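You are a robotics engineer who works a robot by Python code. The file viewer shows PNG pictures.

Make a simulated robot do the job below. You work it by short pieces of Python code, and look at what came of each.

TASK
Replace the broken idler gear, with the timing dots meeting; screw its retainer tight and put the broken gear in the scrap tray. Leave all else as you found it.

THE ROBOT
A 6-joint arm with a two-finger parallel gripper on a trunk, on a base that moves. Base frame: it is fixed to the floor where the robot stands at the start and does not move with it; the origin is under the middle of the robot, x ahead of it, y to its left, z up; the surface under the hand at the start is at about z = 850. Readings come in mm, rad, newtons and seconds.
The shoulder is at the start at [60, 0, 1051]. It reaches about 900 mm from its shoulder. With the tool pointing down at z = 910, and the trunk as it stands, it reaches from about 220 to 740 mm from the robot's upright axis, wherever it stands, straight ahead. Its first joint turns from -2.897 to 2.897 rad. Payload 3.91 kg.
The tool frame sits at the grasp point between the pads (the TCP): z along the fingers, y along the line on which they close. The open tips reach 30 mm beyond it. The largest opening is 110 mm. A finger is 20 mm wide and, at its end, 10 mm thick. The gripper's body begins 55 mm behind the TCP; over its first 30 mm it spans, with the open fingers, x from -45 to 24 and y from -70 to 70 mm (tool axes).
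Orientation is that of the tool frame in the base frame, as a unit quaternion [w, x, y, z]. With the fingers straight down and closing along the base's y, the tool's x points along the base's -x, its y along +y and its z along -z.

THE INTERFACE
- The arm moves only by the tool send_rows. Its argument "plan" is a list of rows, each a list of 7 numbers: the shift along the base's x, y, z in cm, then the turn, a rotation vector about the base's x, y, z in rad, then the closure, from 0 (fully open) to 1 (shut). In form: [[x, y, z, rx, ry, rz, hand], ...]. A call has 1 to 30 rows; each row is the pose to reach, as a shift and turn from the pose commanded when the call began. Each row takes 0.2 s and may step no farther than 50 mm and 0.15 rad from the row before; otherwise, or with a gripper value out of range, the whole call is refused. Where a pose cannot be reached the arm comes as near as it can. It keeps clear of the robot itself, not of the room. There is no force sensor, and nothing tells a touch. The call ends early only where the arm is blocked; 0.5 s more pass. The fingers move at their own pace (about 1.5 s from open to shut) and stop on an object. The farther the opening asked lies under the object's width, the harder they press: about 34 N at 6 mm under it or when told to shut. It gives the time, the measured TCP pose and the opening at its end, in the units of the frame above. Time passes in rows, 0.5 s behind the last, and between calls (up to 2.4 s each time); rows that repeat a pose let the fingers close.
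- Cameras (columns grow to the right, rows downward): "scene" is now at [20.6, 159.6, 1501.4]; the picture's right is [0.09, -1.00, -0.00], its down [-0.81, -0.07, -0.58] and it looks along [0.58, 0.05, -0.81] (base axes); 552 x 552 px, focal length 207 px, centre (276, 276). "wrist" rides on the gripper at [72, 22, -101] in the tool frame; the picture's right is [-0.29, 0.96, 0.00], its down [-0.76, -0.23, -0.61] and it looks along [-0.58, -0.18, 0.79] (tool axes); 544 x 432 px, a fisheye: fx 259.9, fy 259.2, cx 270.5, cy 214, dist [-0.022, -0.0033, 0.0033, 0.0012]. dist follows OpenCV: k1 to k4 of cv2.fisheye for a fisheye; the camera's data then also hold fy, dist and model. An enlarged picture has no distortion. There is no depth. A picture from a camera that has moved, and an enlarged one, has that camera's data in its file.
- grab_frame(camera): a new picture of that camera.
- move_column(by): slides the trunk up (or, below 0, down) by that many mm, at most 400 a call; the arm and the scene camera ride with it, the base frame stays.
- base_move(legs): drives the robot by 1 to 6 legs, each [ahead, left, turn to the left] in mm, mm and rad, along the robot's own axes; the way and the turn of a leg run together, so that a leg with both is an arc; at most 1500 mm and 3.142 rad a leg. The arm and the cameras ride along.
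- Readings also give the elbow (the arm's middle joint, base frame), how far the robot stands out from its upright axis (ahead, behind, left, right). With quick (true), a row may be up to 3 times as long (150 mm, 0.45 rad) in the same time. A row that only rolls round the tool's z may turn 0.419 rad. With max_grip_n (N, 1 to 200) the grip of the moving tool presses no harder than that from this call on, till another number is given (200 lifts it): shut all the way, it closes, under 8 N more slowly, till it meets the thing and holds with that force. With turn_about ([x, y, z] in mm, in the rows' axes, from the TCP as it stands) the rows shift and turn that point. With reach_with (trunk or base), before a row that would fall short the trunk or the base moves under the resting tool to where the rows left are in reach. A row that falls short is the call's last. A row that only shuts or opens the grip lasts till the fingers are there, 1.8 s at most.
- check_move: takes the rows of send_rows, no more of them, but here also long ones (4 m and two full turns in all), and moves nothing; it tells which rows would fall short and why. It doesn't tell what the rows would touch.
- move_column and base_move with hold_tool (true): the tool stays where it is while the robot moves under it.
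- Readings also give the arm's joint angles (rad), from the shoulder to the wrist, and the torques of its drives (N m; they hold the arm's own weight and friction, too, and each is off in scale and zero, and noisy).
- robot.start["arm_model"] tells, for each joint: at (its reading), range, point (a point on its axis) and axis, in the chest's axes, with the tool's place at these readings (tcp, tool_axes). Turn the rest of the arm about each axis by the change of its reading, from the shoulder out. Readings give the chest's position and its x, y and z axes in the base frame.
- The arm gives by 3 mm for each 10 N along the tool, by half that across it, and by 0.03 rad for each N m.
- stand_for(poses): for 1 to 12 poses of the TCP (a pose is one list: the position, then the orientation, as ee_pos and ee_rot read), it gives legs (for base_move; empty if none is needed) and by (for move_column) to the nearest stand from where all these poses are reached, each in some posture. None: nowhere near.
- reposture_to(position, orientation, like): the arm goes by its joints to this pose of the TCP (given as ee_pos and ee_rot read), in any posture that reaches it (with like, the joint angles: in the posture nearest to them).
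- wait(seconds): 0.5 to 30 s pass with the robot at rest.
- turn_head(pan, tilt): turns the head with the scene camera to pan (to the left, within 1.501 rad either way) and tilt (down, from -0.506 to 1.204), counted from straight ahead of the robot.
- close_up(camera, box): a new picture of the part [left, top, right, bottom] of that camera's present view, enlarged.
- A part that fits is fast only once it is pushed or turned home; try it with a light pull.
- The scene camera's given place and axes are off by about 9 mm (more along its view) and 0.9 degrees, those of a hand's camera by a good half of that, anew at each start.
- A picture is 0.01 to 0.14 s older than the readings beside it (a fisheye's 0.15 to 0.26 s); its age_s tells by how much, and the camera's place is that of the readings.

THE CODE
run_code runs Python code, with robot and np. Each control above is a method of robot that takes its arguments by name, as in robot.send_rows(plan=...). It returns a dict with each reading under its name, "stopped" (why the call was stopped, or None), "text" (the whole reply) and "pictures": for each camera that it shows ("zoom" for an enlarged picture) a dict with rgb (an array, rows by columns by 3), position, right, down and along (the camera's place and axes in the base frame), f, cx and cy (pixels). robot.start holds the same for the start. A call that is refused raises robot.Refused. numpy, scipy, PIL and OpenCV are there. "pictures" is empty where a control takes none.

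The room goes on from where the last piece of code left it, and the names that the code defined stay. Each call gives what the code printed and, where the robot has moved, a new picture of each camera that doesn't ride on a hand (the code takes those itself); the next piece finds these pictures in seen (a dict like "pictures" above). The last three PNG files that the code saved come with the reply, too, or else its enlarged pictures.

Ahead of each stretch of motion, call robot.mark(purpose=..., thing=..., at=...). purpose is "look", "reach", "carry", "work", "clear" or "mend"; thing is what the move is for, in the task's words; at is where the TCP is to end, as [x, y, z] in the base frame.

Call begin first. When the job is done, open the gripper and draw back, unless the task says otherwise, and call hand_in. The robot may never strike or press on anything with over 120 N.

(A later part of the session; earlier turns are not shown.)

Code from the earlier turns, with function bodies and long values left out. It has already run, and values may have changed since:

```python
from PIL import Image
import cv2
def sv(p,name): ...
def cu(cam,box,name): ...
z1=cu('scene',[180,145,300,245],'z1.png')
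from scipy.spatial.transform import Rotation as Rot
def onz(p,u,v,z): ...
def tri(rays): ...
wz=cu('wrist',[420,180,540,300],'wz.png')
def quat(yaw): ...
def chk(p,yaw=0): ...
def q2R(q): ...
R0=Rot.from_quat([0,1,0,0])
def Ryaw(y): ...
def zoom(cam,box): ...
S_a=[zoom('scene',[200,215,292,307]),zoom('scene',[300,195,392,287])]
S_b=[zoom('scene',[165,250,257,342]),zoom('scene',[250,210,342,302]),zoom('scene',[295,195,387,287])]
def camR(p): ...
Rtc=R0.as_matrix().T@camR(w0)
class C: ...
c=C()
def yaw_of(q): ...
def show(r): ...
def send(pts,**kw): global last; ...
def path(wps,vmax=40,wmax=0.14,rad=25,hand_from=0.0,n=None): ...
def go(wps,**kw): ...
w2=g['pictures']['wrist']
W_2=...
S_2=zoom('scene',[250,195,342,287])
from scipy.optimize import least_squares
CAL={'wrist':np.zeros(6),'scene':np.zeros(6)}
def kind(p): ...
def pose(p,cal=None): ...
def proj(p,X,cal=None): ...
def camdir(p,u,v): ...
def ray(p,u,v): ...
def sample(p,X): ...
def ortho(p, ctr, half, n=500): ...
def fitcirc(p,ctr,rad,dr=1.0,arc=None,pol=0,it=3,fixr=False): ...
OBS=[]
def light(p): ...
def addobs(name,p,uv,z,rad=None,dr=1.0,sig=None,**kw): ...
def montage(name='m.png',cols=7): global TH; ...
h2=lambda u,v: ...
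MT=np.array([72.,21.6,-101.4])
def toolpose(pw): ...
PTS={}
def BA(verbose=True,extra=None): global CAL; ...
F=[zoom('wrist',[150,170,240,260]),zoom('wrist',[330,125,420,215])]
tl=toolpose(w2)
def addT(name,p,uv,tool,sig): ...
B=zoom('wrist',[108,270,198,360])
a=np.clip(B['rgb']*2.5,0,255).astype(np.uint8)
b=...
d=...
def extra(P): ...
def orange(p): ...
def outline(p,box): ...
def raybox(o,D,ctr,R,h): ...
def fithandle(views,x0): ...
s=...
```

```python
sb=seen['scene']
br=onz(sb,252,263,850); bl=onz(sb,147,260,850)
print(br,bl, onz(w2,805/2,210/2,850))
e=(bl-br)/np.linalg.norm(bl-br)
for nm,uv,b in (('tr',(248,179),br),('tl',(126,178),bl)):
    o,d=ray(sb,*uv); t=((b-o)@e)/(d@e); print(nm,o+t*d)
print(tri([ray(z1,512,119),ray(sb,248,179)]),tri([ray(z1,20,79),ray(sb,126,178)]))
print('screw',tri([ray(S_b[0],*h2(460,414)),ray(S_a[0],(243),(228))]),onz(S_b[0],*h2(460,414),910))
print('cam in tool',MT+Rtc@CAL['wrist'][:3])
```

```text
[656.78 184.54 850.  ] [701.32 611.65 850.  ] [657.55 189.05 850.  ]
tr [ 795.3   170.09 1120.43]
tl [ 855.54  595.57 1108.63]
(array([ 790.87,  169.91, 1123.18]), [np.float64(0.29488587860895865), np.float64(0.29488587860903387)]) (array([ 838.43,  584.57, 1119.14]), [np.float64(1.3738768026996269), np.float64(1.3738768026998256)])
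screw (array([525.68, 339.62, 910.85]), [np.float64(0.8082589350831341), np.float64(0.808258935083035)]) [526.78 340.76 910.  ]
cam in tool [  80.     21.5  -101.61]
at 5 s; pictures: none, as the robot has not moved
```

```python
def wframe():
    p=robot.grab_frame(camera='wrist')['pictures']['wrist']; return p
def tstate(p=None):
    p=p or wframe(); tp,tR=toolpose(p)
    e=(Rot.from_matrix(tR)*Ryaw(c.yaw).inv()).as_rotvec()
    print('true tcp',np.round(tp,2),'minus cmd',np.round(tp-c.pos,2),'rot err mrad',np.round(e*1e3,1)); return tp,tR
tstate(w2)
robot.mark(purpose='reach',thing='hex key',at=[593,37,958])
Y=np.radians(-104.9)
r=go([([593,36.5,1015],Y,0.6),([593,36.5,958],Y,0.6)],rad=8,vmax=30)
w3=wframe(); tstate(w3); Image.fromarray(w3['rgb']).resize((1088,864),Image.LANCZOS).save('w3.png')
```

```text
true tcp [ 595.96   33.66 1045.09] minus cmd [-0.04 -0.34  0.09] rot err mrad [ 2.8 -4.3 -0.4]
t 8.9 pos [589.9, 37.1, 957.5] err [-3.1  0.6 -0.5] roterr [-0.001, 0.002, -0.001] yaw_cmd -104.9 w 44.1 stop None
   q [-0.333, 0.599, 0.0, 1.536, 0.002, 1.007, 2.019] tau [-1.59, -20.27, -0.44, -6.87, 0.0, 0.14, 0.03]
true tcp [589.63  36.64 958.34] minus cmd [-3.37  0.14  0.34] rot err mrad [ 0.9  2.5 -2. ]
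at 9 s; pictures: scene, w3.png
```

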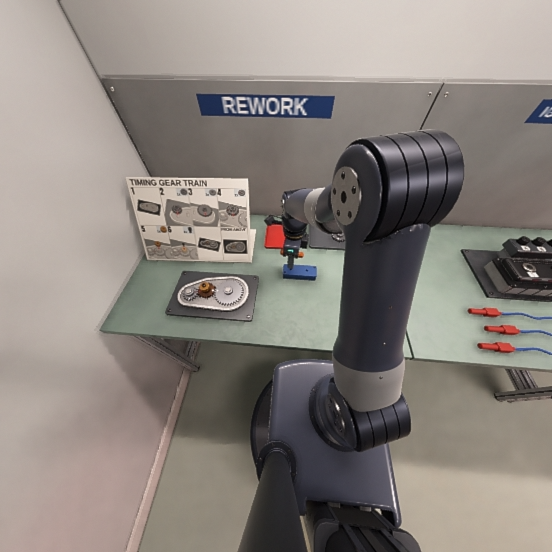

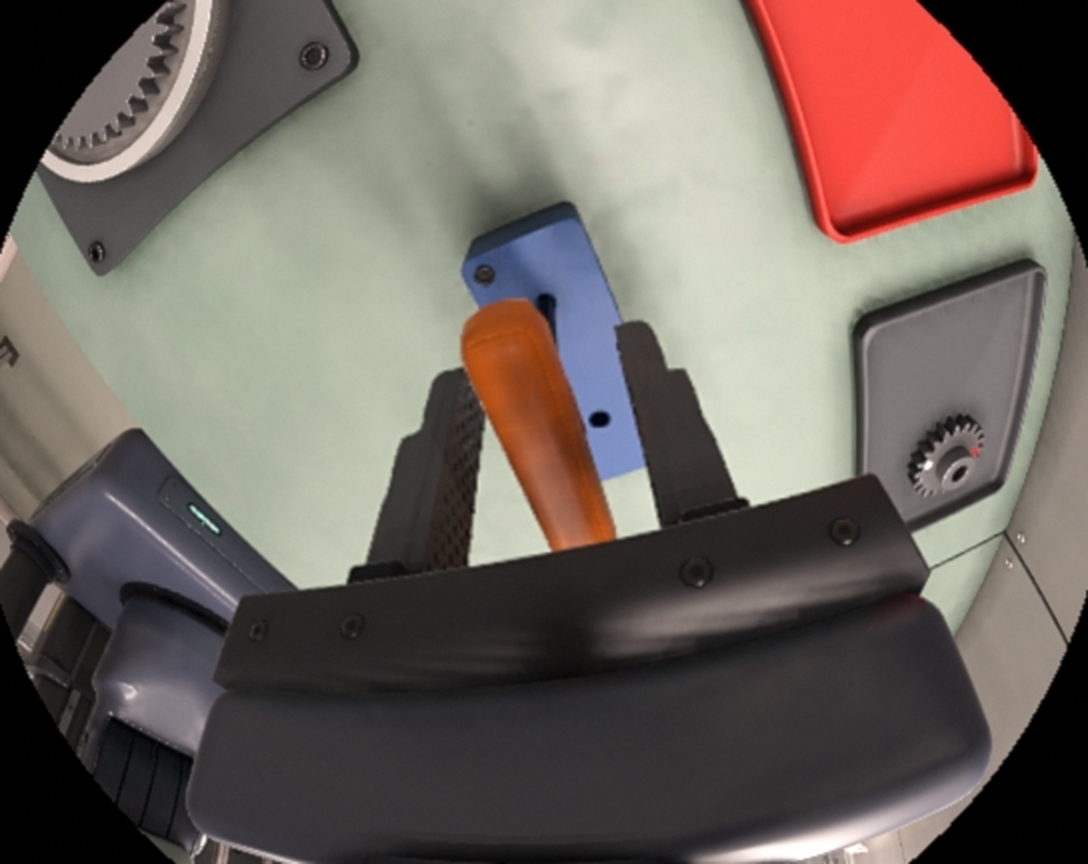

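```python
w3=wframe(); tstate(w3)
def wzoom(X,half=45,cam='wrist',fr=None):
    fr=fr or robot.grab_frame(camera=cam)['pictures'][cam]
    H,W=fr['rgb'].shape[:2]
    u,v=proj(fr,X)
    if not(0<u<W and 0<v<H): return None
    u=np.clip(u,half,W-half); v=np.clip(v,half,H-half)
    p=zoom(cam,[round(u-half),round(v-half),round(u+half),round(v+half)]); p['cam']=cam; return p
RAD=dict(hole2=4.8,hole1=4.25,bsL=None,bsR=None,nbore=7.3,nwhite=3.5)
def auto(names,cam='wrist',dr=1.2):
    fr=robot.grab_frame(camera=cam)['pictures'][cam]
    for n in names:
        p=wzoom(PTS[n],45 if cam=='wrist' else 46,cam,fr)
        if p is None: print(n,'out'); continue
        addobs(n,p,proj(p,PTS[n]),PTS[n][2],RAD[n],dr)
RAD.update(bsL=3.7,pBR=5.0)
auto(['hole2','nbore','nwhite','pBR','bsL'],dr=1.5)
montage()
p=wzoom(PTS['hole1']); sv(p,'a.png'); W_3=p
W_3b=zoom('wrist',[200,130,360,290]); sv(W_3b,'b.png')
```

```text
true tcp [589.63  36.64 958.34] minus cmd [-3.37  0.14  0.34] rot err mrad [ 0.9  2.5 -2. ]
hole2 [581.7 -22.2 880.3] r 4.9 q 0.03
nbore [ 767.7 -190.4  879.6] r 7.31 q 0.07
nwhite [ 747.7 -180.1  867.8] r 3.43 q 0.05
pBR [573.  170.7 861.6] r 5.14 q 0.20
bsL [578.4  58.7 881.6] r 3.05 q 0.15
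at 9 s; pictures: m.png, a.png, b.png
```

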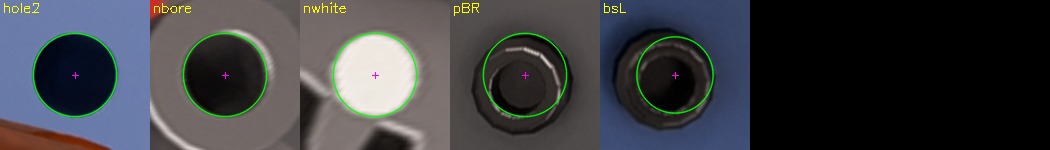

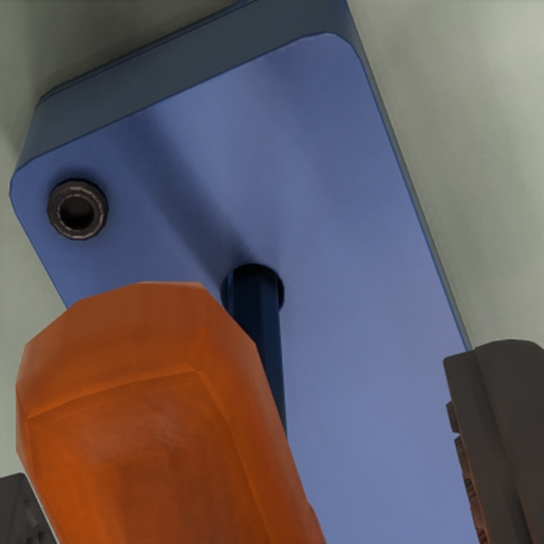

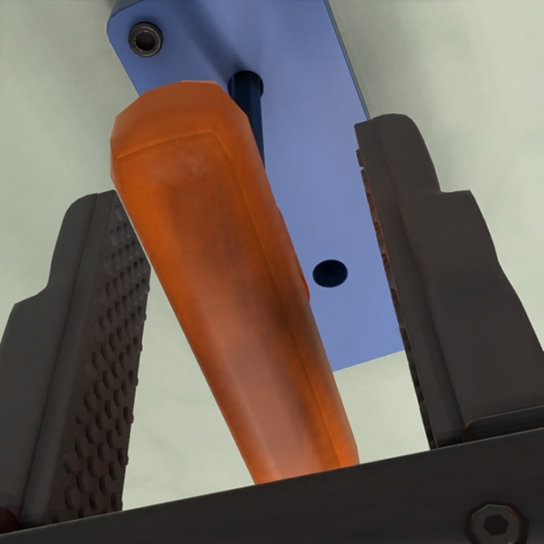

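```python
OBS[:]=[(n,p,d,(max(s,2.5e-3 if kind(p)=='wrist' else 1e-3) if n in('pBR','bsL','bsR') else s)) for n,p,d,s in OBS]
addobs('hole1',W_3,(253,293),880,4.25,1.0,arc=(-20,150),fixr=True,sig=8e-4); montage()
BA(extra=extra)
print('cam in tool',MT+Rtc@CAL['wrist'][:3])
s=fithandle([(W_2[0],(150,200,540,400)),(S_b[1],(170,240,330,310)),(wz,(200,250,370,300)),(W_3b,(100,70,370,480))],[594,36,968,-.22,0,0,9,40,9,5])
print(s.x,np.degrees(s.x[3:6]),np.median(abs(s.fun))); HND=s.x
```

```text
hole1 [590.7  37.4 880. ] r 4.25 q 0.04
wrist [-1.93 -5.29 -5.91 -8.35  6.06  6.12] sd [0.31 0.63 0.78 2.43 1.35 0.82]
scene [  5.01  -1.51   4.44 -17.62  -9.74   5.59] sd [1.54 2.11 1.88 3.21 2.18 1.49]
T_mm [ -9.85 -56.13  30.13] sd [0.21 0.25 0.81] res [0.18 0.18]
T_mp [  9.98 -56.13  30.08] sd [0.22 0.25 0.81] res [0.2  0.08]
T_pm [-10.06  56.32  29.91] sd [0.25 0.27 0.81] res [0.55 0.55]
T_pp [ 9.9 56.5 29.9] sd [0.22 0.25 0.81] res [0.41 0.27]
T_s1 [ 23.74 -45.58 -65.17] sd [0.73 0.68 0.95] res [0.02 0.03]
T_s2 [ 23.72 -24.71 -65.19] sd [0.74 0.53 0.95] res [0.05 0.1 ]
bsL [578.85  59.47 881.78] sd [0.41 0.36 1.2 ] res [0.49 1.08 0.35 0.21 0.53 0.34]
bsR [594.53 -51.95 881.87] sd [0.76 0.58 1.42] res [0.3  0.38 0.33 0.58]
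hole1 [591.58  37.78 880.87] sd [0.24 0.2  1.05] res [0.48 0.3  0.44 0.26]
hole2 [582.53 -21.75 880.82] sd [0.2  0.25 1.03] res [0.39 0.86 0.13 0.32 0.17 0.08]
nbore [ 769.18 -191.75  878.46] sd [0.63 0.87 1.39] res [0.14 0.35 0.11 0.27]
nwhite [ 748.99 -180.79  866.93] sd [0.52 0.81 1.4 ] res [0.08 0.28 0.22 0.16]
pBR [573.62 171.71 862.45] sd [0.48 0.48 1.3 ] res [0.95 1.76 0.64 0.25 0.15]
cam in tool [  80.02   22.01 -102.88]
[591.72  37.58 969.15  -0.25   0.02   0.12   8.99  39.45   8.69   6.44] [-14.44   1.39   6.83] 0.42907212142393014
at 9 s; pictures: m.png
```

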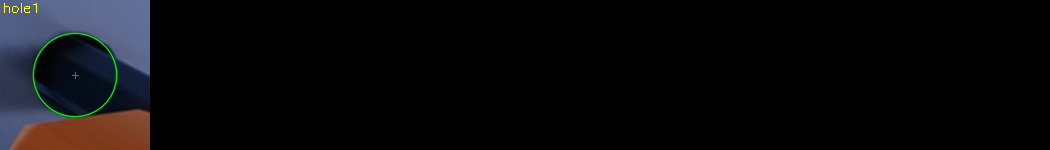

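```python
p=c.pos+[2.0,1.0,0]
r=send([(p,Y,0.7),(p,Y,0.78),(p,Y,1.0)])
tstate(); 
W_4=zoom('wrist',[200,130,360,290]); sv(W_4,'b.png'); sv(wzoom(PTS['hole1']),'a.png')
```

```text
t 10.0 pos [593.2, 38.4, 958.2] err [-1.8  0.9  0.2] roterr [-0.001, 0.004, -0.001] yaw_cmd -104.9 w 17.4 stop None
   q [-0.332, 0.609, 0.0, 1.52, 0.002, 1.019, 2.018] tau [-0.86, -19.94, -0.32, -7.33, -0.02, -0.21, -0.03]
true tcp [593.    37.11 957.4 ] minus cmd [-2.   -0.39 -0.6 ] rot err mrad [-0.6  6.6 -2.2]
at 10 s; pictures: scene, b.png, a.png
```

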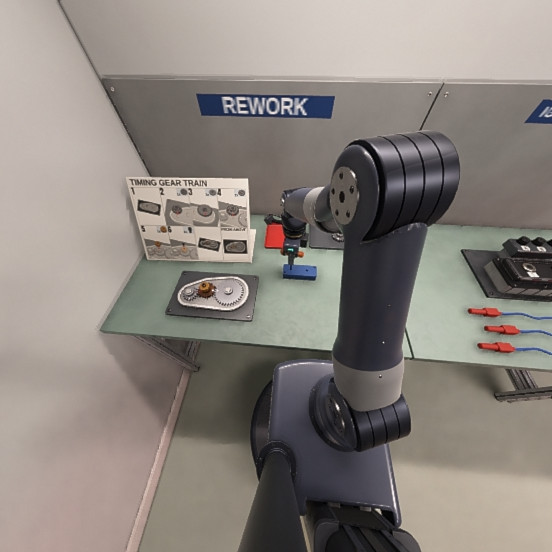

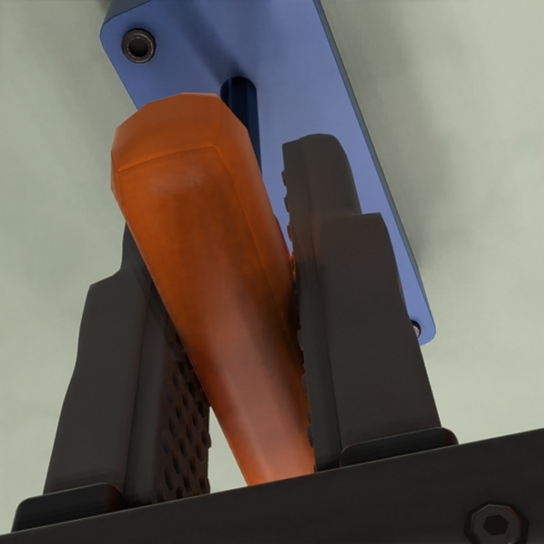

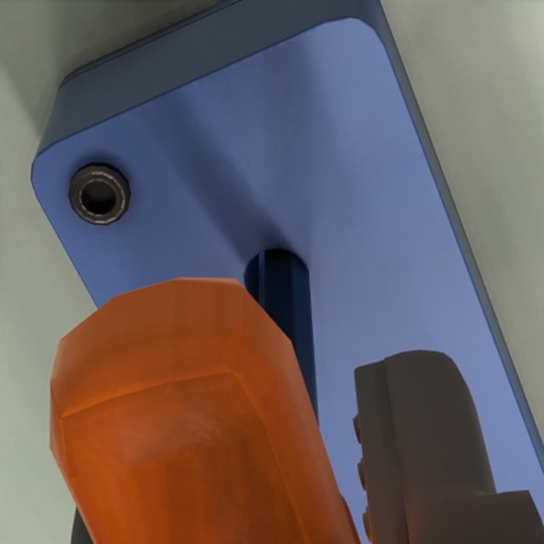

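```python
robot.mark(purpose='carry',thing='hex key to the retainer screw',at=[526,341,1045])
p0=c.pos+[-0.7,0,0]
r=go([([p0[0],p0[1],1048],Y,1.0),([526,341,1048],Y,1.0)],rad=30,vmax=38)
w5=wframe(); tstate(w5); Image.fromarray(w5['rgb']).resize((1088,864),Image.LANCZOS).save('w5.png')
W_5=wzoom([526,341,915]); Image.fromarray(W_5['rgb']).resize((1088,1088),Image.LANCZOS).save('a.png')
S_5=wzoom([526,341,930],46,'scene'); Image.fromarray(S_5['rgb']).resize((1104,1104),Image.LANCZOS).save('b.png')
```

```text
t 13.1 pos [525.3, 341.5, 1048.7] err [-0.7  0.5  0.7] roterr [-0.004, 0.002, -0.001] yaw_cmd -104.9 w 17.3 stop None
   q [-0.948, 0.714, 0.0, 1.044, 0.002, 1.389, 2.634] tau [-1.12, -25.35, -0.43, -8.28, 0.06, -0.07, -0.03]
true tcp [ 523.7   342.69 1048.1 ] minus cmd [-2.3   1.69  0.1 ] rot err mrad [-3.4  2.1 -1.5]
at 13 s; pictures: scene, w5.png, a.png, b.png
```

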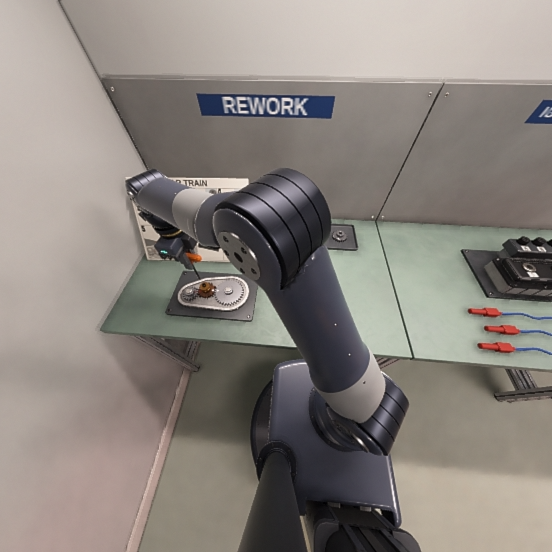

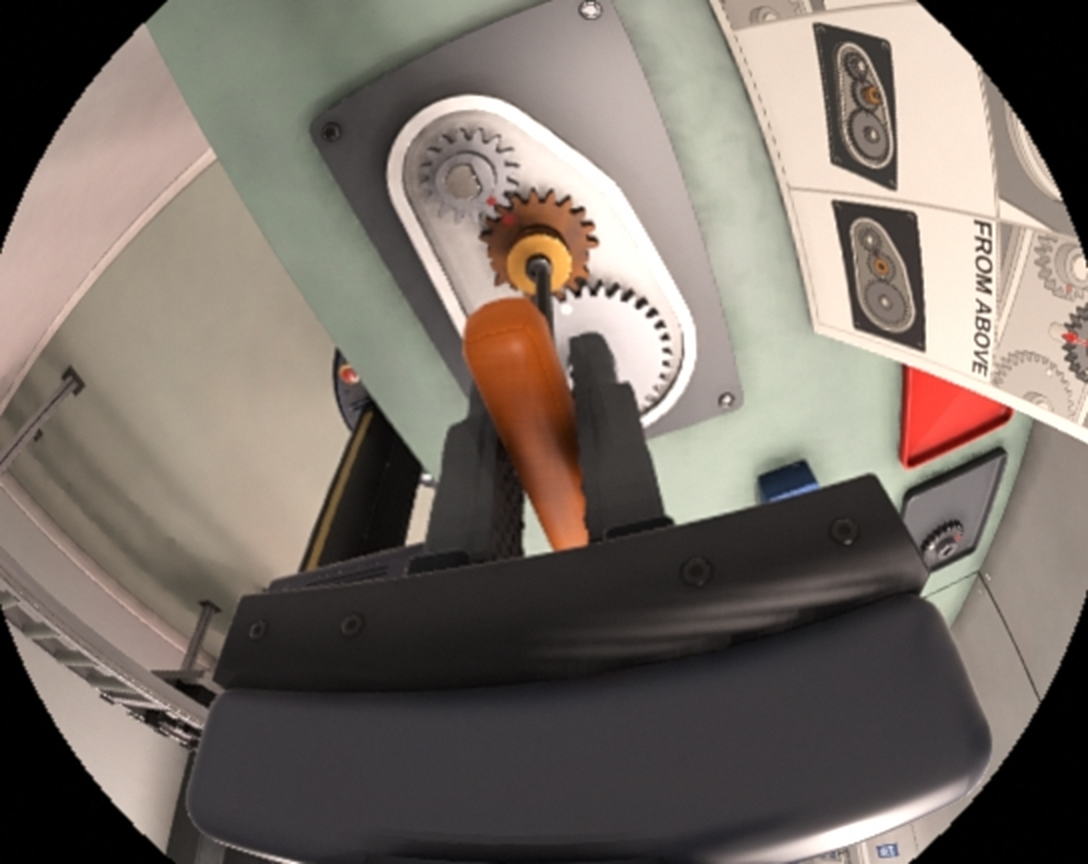

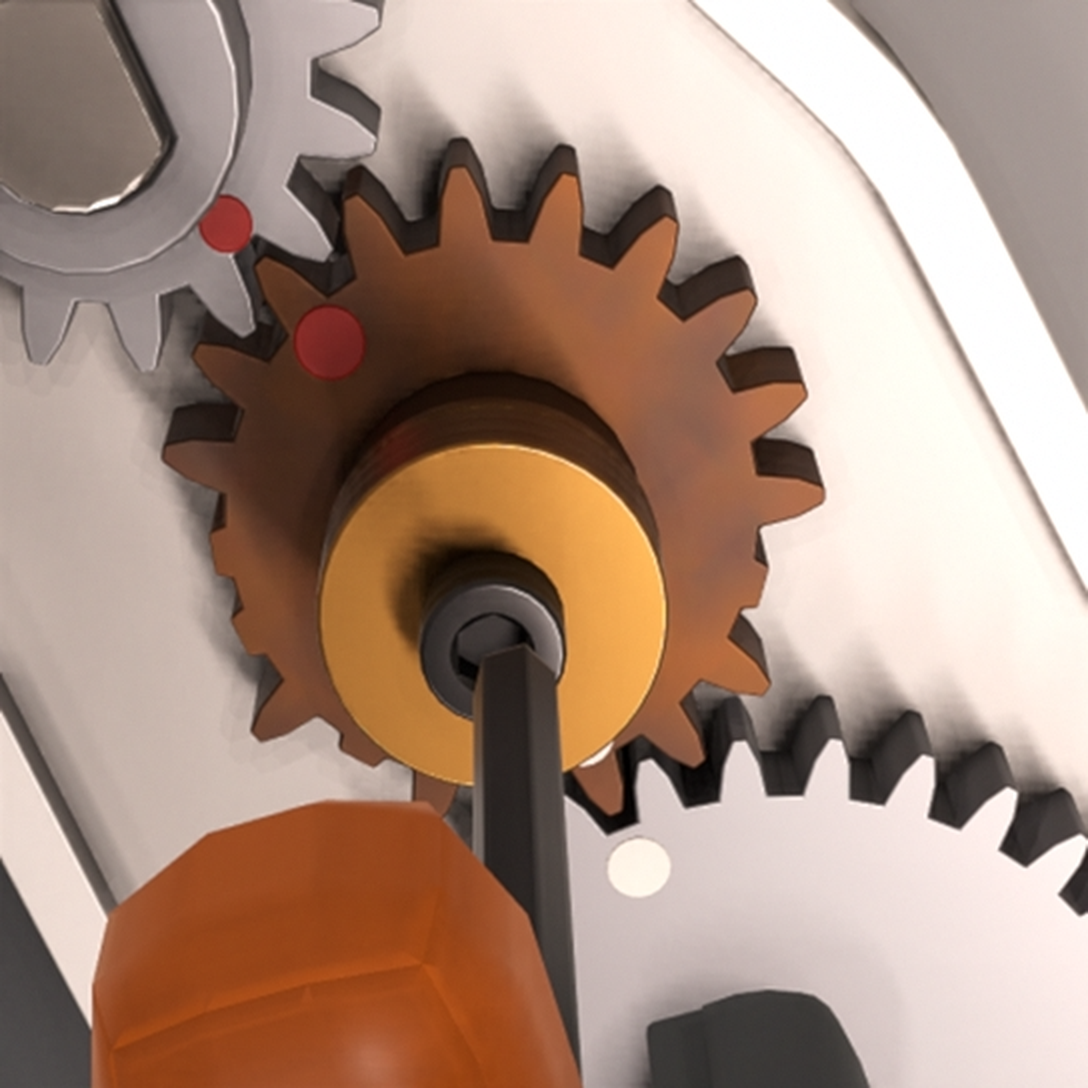

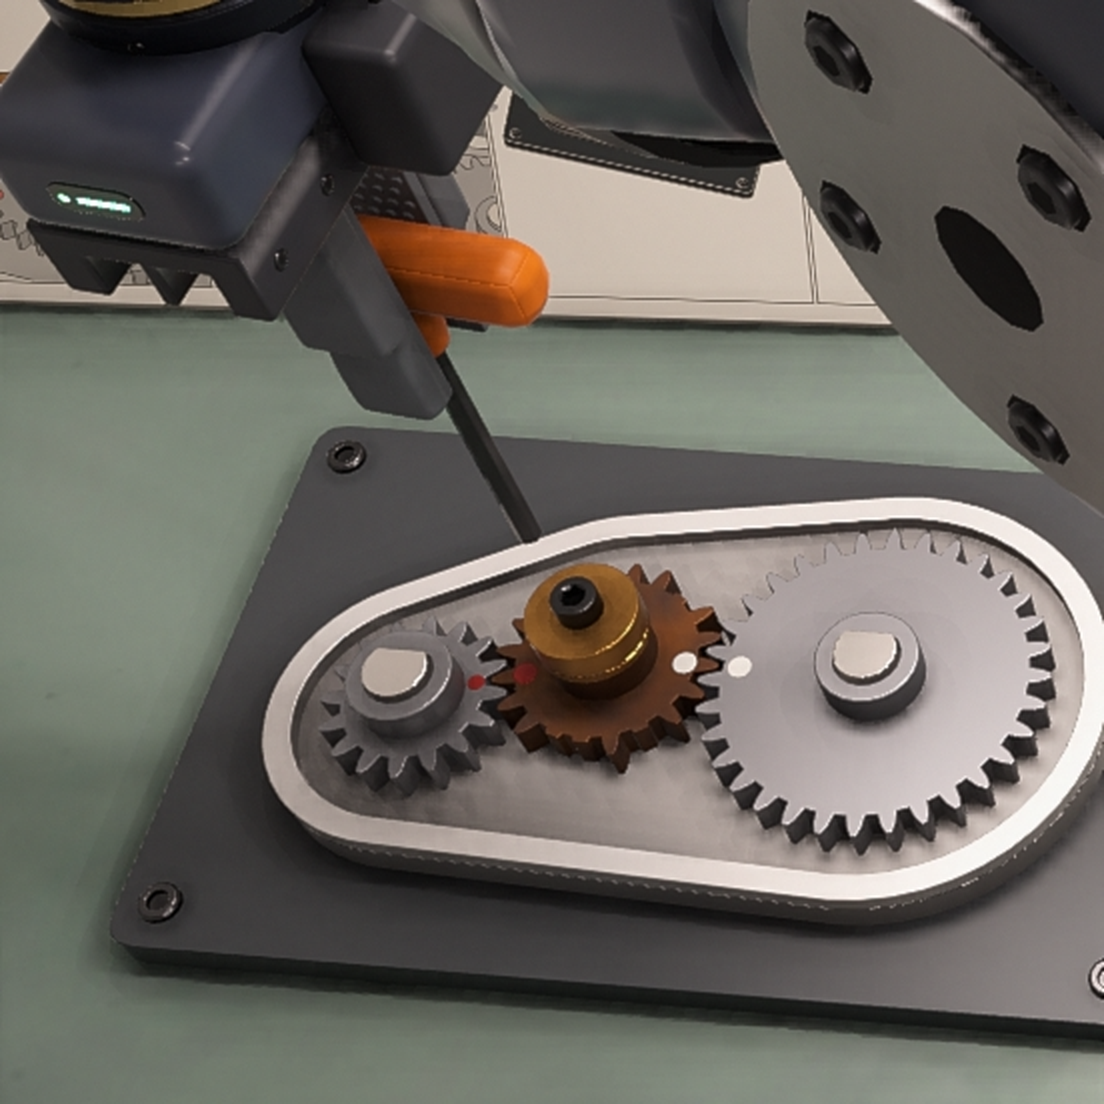

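```python
p=W_5
addobs('pred',p,h2(226,224),878,2.6); addobs('ored',p,h2(329,342),878,3.5); addobs('bwhite',p,h2(639,867),878,3.3)
addobs('ret',p,h2(493,614),903,15.5,1.5,arc=(-50,190)); addobs('head',p,h2(493,651),911,6.5,0.8,arc=(-60,190))
for p,uv in ((S_5,[(476,682),(526,672),(739,666),(582,612),(573,594),(684,662)]),(S_b[0],[(362,504),(412,493),(626,487),(468,433),(460,414),(572,484)])):
    addobs('pred',p,h2(*uv[0]),878,2.6); addobs('ored',p,h2(*uv[1]),878,3.5); addobs('bwhite',p,h2(*uv[2]),878,3.3)
    addobs('ret',p,h2(*uv[3]),903,15.5,1.5,sig=6e-4); addobs('head',p,h2(*uv[4]),911,6.5,1.0,arc=(-70,130),fixr=True,sig=6e-4); addobs('owhite',p,h2(*uv[5]),878,3.3)
p=S_a[0]
addobs('pred',p,(192,264),878,2.6); addobs('ored',p,(214,262),878,3.5); addobs('bwhite',p,(308,271),878,3.3); addobs('owhite',p,(284,267),878,3.3)
auto(['nbore','nwhite'])
auto(['hole2','hole1'],'scene')
montage()
```

```text
pred [512.7 374.3 878. ] r 2.54 q 0.05
ored [515.  360.4 878. ] r 3.21 q 0.00
bwhite [512.9 297.6 878. ] r 3.39 q 0.02
ret [518.6 336.8 903. ] r 16.07 q 0.04
head [518.4 336.8 911. ] r 6.47 q 0.05
pred [518.1 377.7 878. ] r 2.47 q 0.05
ored [520.2 363.8 878. ] r 3.25 q 0.11
bwhite [518.5 301.6 878. ] r 3.44 q 0.04
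ret [524.6 341.  903. ] r 16.16 q 0.08
head [524.5 340.9 911. ] r 6.5 q 0.04
owhite [520.8 317.7 878. ] r 3.51 q 0.06
pred [518.1 377.8 878. ] r 2.51 q 0.08
ored [520.4 363.9 878. ] r 3.13 q 0.06
bwhite [518.4 301.7 878. ] r 3.42 q 0.05
ret [524.8 341.1 903. ] r 16.11 q 0.10
head [524.5 341.  911. ] r 6.5 q 0.04
owhite [520.9 317.8 878. ] r 3.56 q 0.05
pred [519.2 376.5 878. ] r 2.49 q 0.12
ored [521.6 362.8 878. ] r 3.27 q 0.09
bwhite [519.6 300.7 878. ] r 3.46 q 0.05
owhite [522.  316.7 878. ] r 3.57 q 0.07
nbore [ 769.3 -190.7  878.5] r 7.86 q 0.17
nwhite [ 748.6 -178.7  866.9] r 3.57 q 0.11
hole2 [583.3 -21.6 880.8] r 4.9 q 0.27
hole1 [590.5  38.  880.9] r 4.5 q 0.22
at 13 s; pictures: m.png
```

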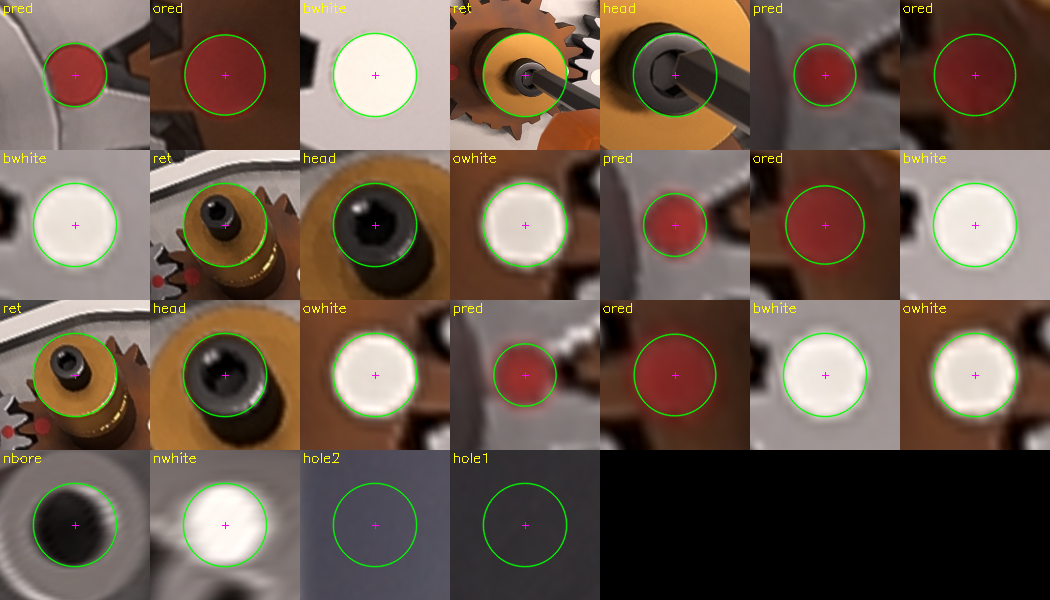

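```python
del OBS[-2:]
n,p,d,s=OBS[-2]; OBS[-2]=(n,p,d,1.5e-3)
n,p,d,s=OBS[-1]; OBS[-1]=(n,p,d,8e-4)
def extra2(P):
    e=[extra(P),(P['ret']-P['head'])[:2]/.3]
    zz=np.array([P[k][2] for k in('pred','ored','bwhite','owhite')]); e.append((zz-zz.mean())/.15)
    e.append([(P['hole1'][2]-P['hole2'][2])/.1])
    return np.concatenate(e)
BA(extra=extra2)
print('cam in tool',MT+Rtc@CAL['wrist'][:3])
def bright(im,g=2.2): return (255*(im/255.)**(1/g)).astype(np.uint8)
def grid(im,ctr,half,step=1):
    im=im.copy(); n=im.shape[0]
    cv2.drawMarker(im,(n//2,n//2),(255,0,0),cv2.MARKER_CROSS,15,1); return im
Image.fromarray(grid(bright(ortho(W_5,PTS['head'],10,1000)),PTS['head'],10)).save('a.png')
Image.fromarray(bright(cv2.resize(S_5['rgb'][230:320,230:320],None,fx=10,fy=10,interpolation=cv2.INTER_CUBIC),1.6)).save('b.png')
```

```text
wrist [ -2.07  -5.7   -6.11 -10.87   7.25   6.64] sd [0.23 0.55 0.73 1.39 0.81 0.66]
scene [  5.28   0.08   4.28 -15.3  -10.42   4.7 ] sd [1.12 1.43 0.87 2.08 1.46 1.18]
T_mm [ -9.88 -56.14  30.15] sd [0.21 0.24 0.81] res [0.19 0.19]
T_mp [ 10.   -56.1   30.09] sd [0.22 0.24 0.81] res [0.21 0.21]
T_pm [-10.08  56.37  29.91] sd [0.25 0.26 0.81] res [0.59 0.59]
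T_pp [ 9.93 56.6  29.91] sd [0.22 0.25 0.81] res [0.42 0.36]
T_s1 [ 24.17 -45.42 -65.29] sd [0.55 0.55 0.92] res [0.04 0.04]
T_s2 [ 24.15 -24.59 -65.32] sd [0.56 0.45 0.92] res [0.03 0.03]
bsL [579.02  59.64 882.28] sd [0.39 0.35 1.08] res [0.42 0.93 0.29 0.18 0.48 0.46]
bsR [594.75 -51.66 882.33] sd [0.75 0.54 1.34] res [0.25 0.26 0.28 0.48]
bwhite [514.26 299.88 884.52] sd [0.19 0.25 1.04] res [0.09 0.08 0.03 0.43]
head [519.78 338.67 917.73] sd [0.2  0.24 1.04] res [0.04 0.14 0.07]
hole1 [591.74  37.93 881.41] sd [0.21 0.16 0.89] res [0.51 0.52 0.52 0.2 ]
hole2 [582.72 -21.54 881.41] sd [0.16 0.17 0.89] res [0.39 0.78 0.18 0.18 0.21 0.05]
nbore [ 769.02 -191.01  879.69] sd [0.57 0.67 1.09] res [0.16 0.3  0.04 0.22 0.63]
nwhite [ 748.93 -180.12  868.09] sd [0.46 0.6  1.1 ] res [0.09 0.24 0.1  0.13 0.3 ]
ored [516.23 361.35 884.51] sd [0.21 0.21 1.06] res [0.03 0.21 0.08 0.44]
owhite [516.72 315.68 884.53] sd [0.31 0.29 1.06] res [0.15 0.14 0.36]
pBR [573.81 171.74 862.65] sd [0.45 0.44 1.19] res [1.01 1.78 0.43 0.4  0.43]
pred [513.97 374.96 884.52] sd [0.21 0.21 1.06] res [0.02 0.18 0.29 0.43]
ret [519.97 338.68 909.78] sd [0.2  0.24 1.06] res [0.02 0.06 0.13]
cam in tool [  80.49   22.01 -102.79]
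at 13 s; pictures: a.png, b.png
```

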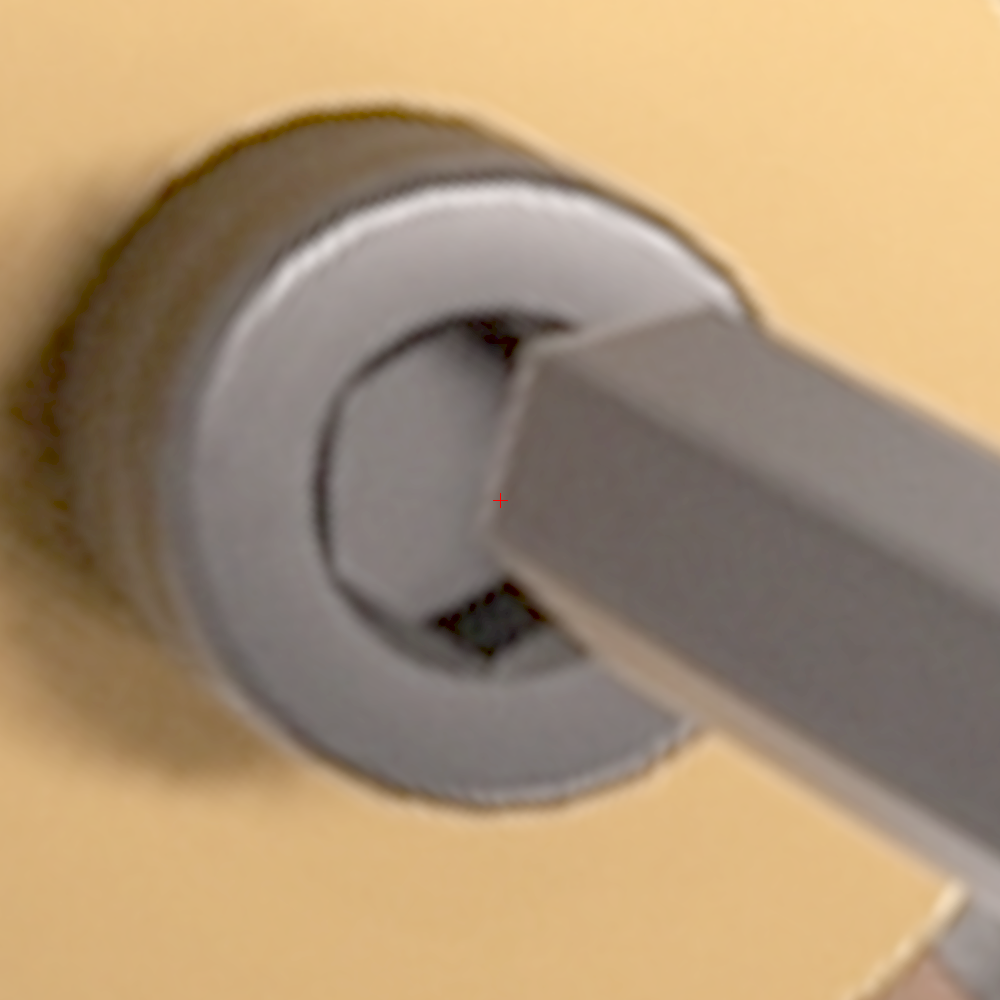

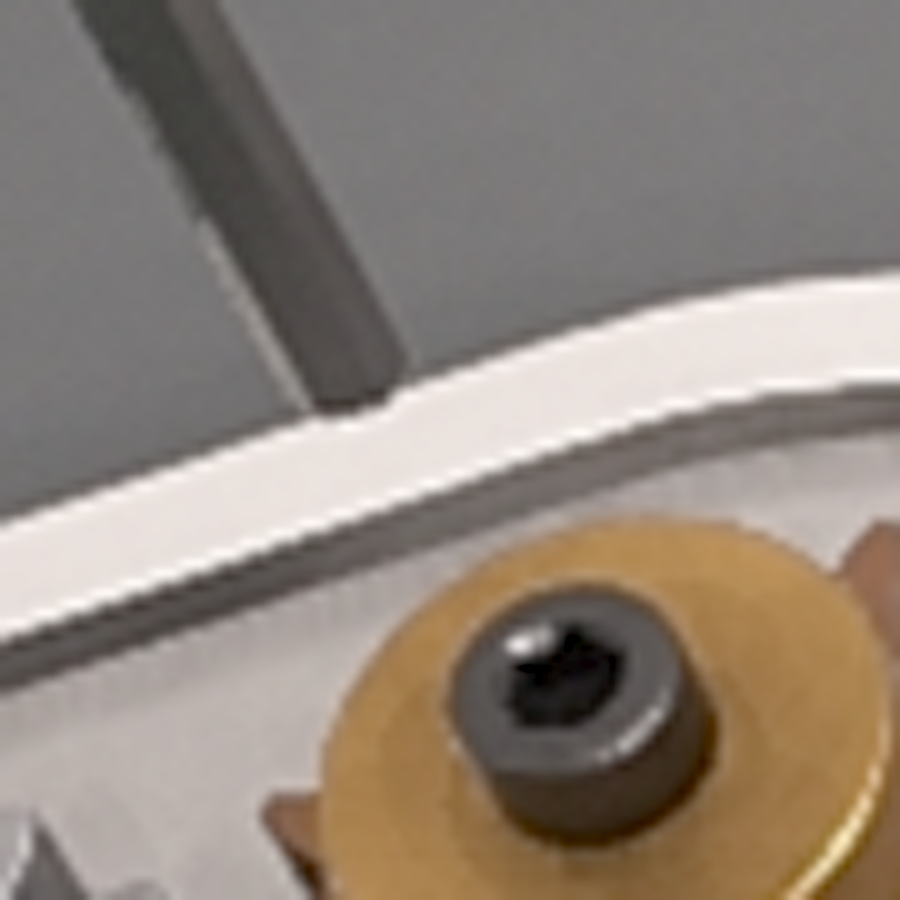

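```python
H=PTS['head'].copy()
def o2w(ctr,half,n,u,v): return np.array([ctr[0]-(v/n*2*half-half),ctr[1]-(u/n*2*half-half),ctr[2]])
Xo=o2w(H,10,1000,670,487)
tipw,res=tri([ray(W_5,*proj(W_5,Xo)),ray(S_5,230+35.4,230+36.8)])
tp,tR=toolpose(W_5); TIP=tR.T@(tipw-tp); print(tipw,res,'in tool',TIP)
def draw(p,polys,box,scale,g=1.8,col=(0,255,0)):
    x0,y0,x1,y1=[int(b) for b in box]
    im=bright(cv2.resize(p['rgb'][y0:y1,x0:x1],None,fx=scale,fy=scale,interpolation=cv2.INTER_CUBIC),g).copy()
    for P in polys:
        uv=((proj(p,P)-[x0,y0])*scale-.5)*16
        cv2.polylines(im,[uv.astype(np.int32)],False,col,1,cv2.LINE_AA,4)
    return im
def around(p,X,h):
    u,v=proj(p,X); u=int(np.clip(u,h,p['rgb'].shape[1]-h)); v=int(np.clip(v,h,p['rgb'].shape[0]-h)); return (u-h,v-h,u+h,v+h)
def hexa(ctr,r,a0):
    a=a0+np.arange(7)*np.pi/3; return np.array(ctr)+np.c_[np.cos(a)*r,np.sin(a)*r,0*a]
def circ(ctr,r):
    a=np.linspace(0,2*np.pi,61); return np.array(ctr)+np.c_[np.cos(a)*r,np.sin(a)*r,0*a]
def keypolys(pw,top=np.array([0,0,-10.])):
    tp,tR=toolpose(pw); Hx=hexa(TIP,3.4,np.pi/2); d=(top-TIP)*0.5
    return [tp+Hx@tR.T]+[tp+np.array([v,v+d])@tR.T for v in Hx[:6]]
P=keypolys(W_5)+[hexa(H,3.5,0),circ(H,6.5)]
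Image.fromarray(draw(W_5,P,(180,260,340,480),5)).save('a.png')
Image.fromarray(draw(S_5,P,(215,190,320,320),8)).save('b.png')
```

```text
[524.82 343.5  941.83] [np.float64(0.040958832919588704), np.float64(0.04095883291962397)] in tool [  1.48   1.01 106.26]
at 13 s; pictures: a.png, b.png
```

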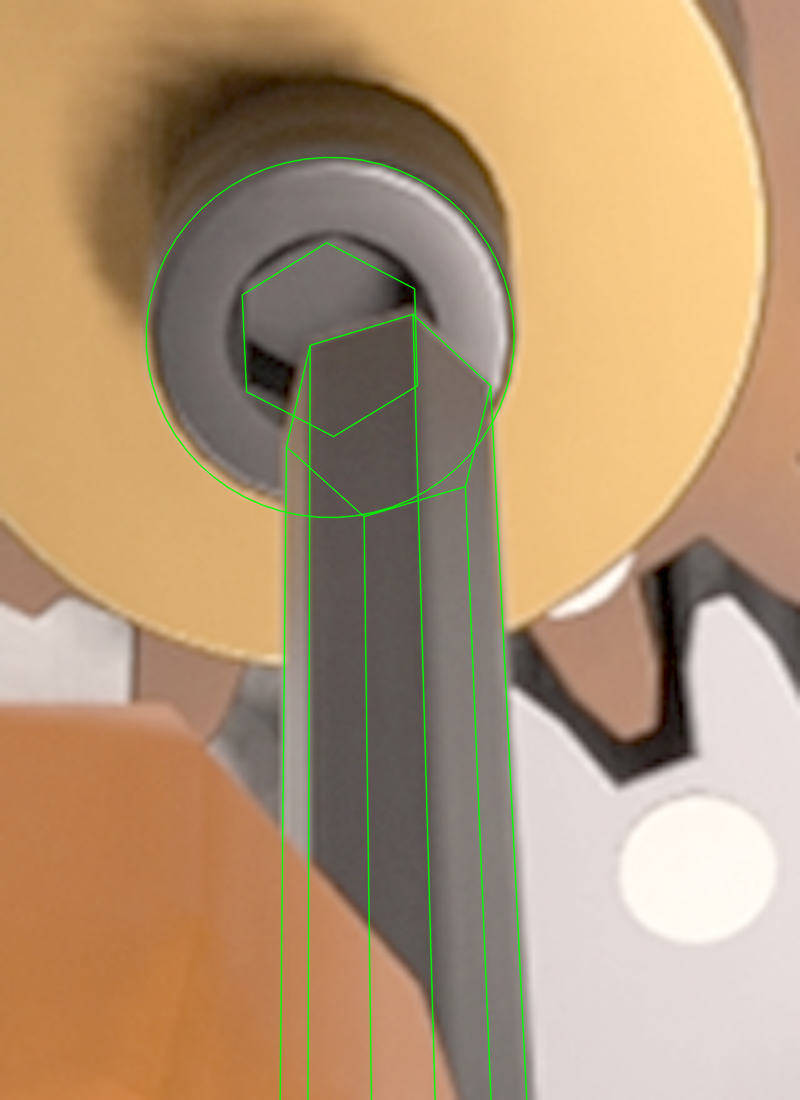

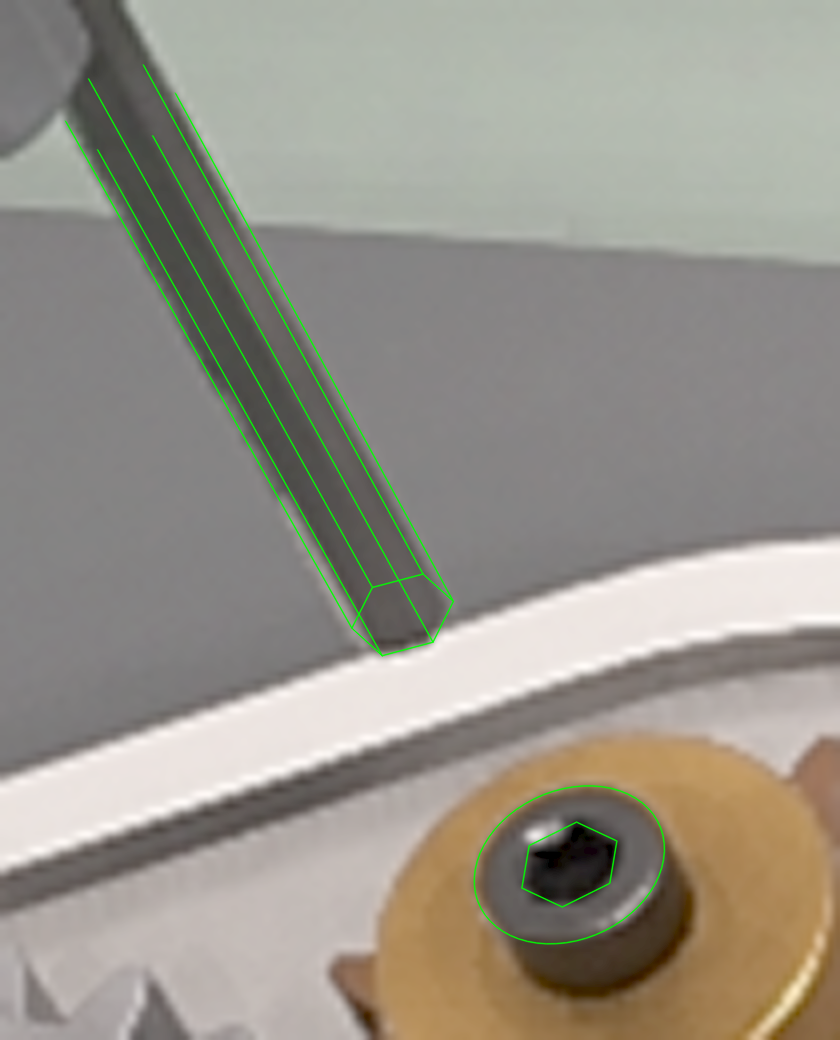

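```python
def tipnow(T=None,pw=None):
    T=TIP if T is None else T
    tp,tR=toolpose(pw or wframe()); return tp+tR@T
def yawtrue(pw=None):
    tp,tR=toolpose(pw or wframe()); M=tR@R0.as_matrix().T
    y=np.arctan2(M[1,0],M[0,0]); return c.yaw+(y-c.yaw+np.pi)%(2*np.pi)-np.pi
def cmd_for(target,yaw,T=None):
    T=TIP if T is None else T
    err=tipnow(T)-(c.pos+Ryaw(c.yaw).apply(T))
    return np.array(target)-Ryaw(yaw).apply(T)-err
def rep(T=None,ref=None):
    T=TIP if T is None else T; ref=H if ref is None else ref
    pw=wframe(); tp,tR=toolpose(pw); t=tp+tR@T
    e=(Rot.from_matrix(tR)*Ryaw(c.yaw).inv()).as_rotvec()
    print('tip-ref',np.round(t-ref,2),'| tip-cmdtip',np.round(t-(c.pos+Ryaw(c.yaw).apply(T)),2),'| rot err mrad',np.round(e*1e3,1))
    return t
robot.mark(purpose='work',thing='retainer screw: seat the hex key',at=[520,339,1020])
Y=np.radians(-90)
rep()
r=go([(cmd_for(H+[0,0,8],Y),Y,1.0)],vmax=8,n=3)
rep()
```

```text
tip-ref [ 5.04  4.83 24.1 ] | tip-cmdtip [-2.53  1.34  0.09] | rot err mrad [-3.4  2.1 -1.5]
t 13.9 pos [519.9, 336.3, 1032.0] err [-1.4  0.4  0.1] roterr [0.004, -0.001, -0.001] yaw_cmd -90.0 w 17.3 stop None
   q [-0.946, 0.7, 0.0, 1.115, 0.002, 1.323, 2.372] tau [-0.91, -24.08, -0.13, -8.04, 0.11, 0.06, 0.05]
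tip-ref [ 0.7  -1.79  7.44] | tip-cmdtip [-1.83 -0.46 -0.46] | rot err mrad [ 3.4 -1.3  0.3]
at 14 s; pictures: scene
```

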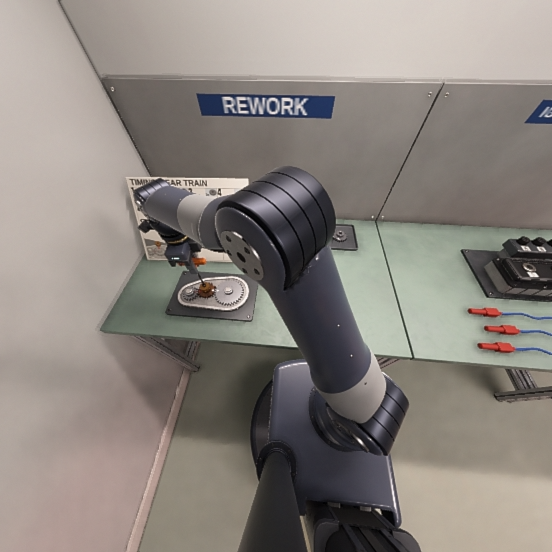

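```python
r=go([(cmd_for(H+[0,0,2],Y),Y,1.0)],n=2)
rep()
def look(name='a.png',extra=[],hexang=0,Hc=None,key=True):
    Hc=H if Hc is None else Hc
    pw=wzoom(Hc); ps=wzoom(Hc,46,'scene')
    P=(keypolys(pw) if key else [])+[hexa(Hc,3.5,hexang),circ(Hc,6.4)]+extra
    a=draw(pw,P,around(pw,Hc,70),4.5); b=draw(ps,P,around(ps,Hc,35),9)
    a0=draw(pw,[],around(pw,Hc,70),4.5); b0=draw(ps,[],around(ps,Hc,35),9)
    Image.fromarray(np.vstack([np.hstack([a,b]),np.hstack([a0,b0])])).save(name)
    return pw,ps
pw,ps=look()
```

```text
t 14.8 pos [520.2, 338.4, 1026.5] err [-0.4  0.7  0. ] roterr [0.006, 0.0, -0.003] yaw_cmd -90.0 w 17.3 stop None
   q [-0.949, 0.71, 0.0, 1.117, 0.002, 1.311, 2.377] tau [-1.25, -24.24, -0.5, -8.32, 0.02, 0.14, 0.0]
tip-ref [0.73 1.88 1.91] | tip-cmdtip [-1.1   1.43 -0.55] | rot err mrad [ 2.1 -2.  -1.6]
at 15 s; pictures: scene, a.png
```

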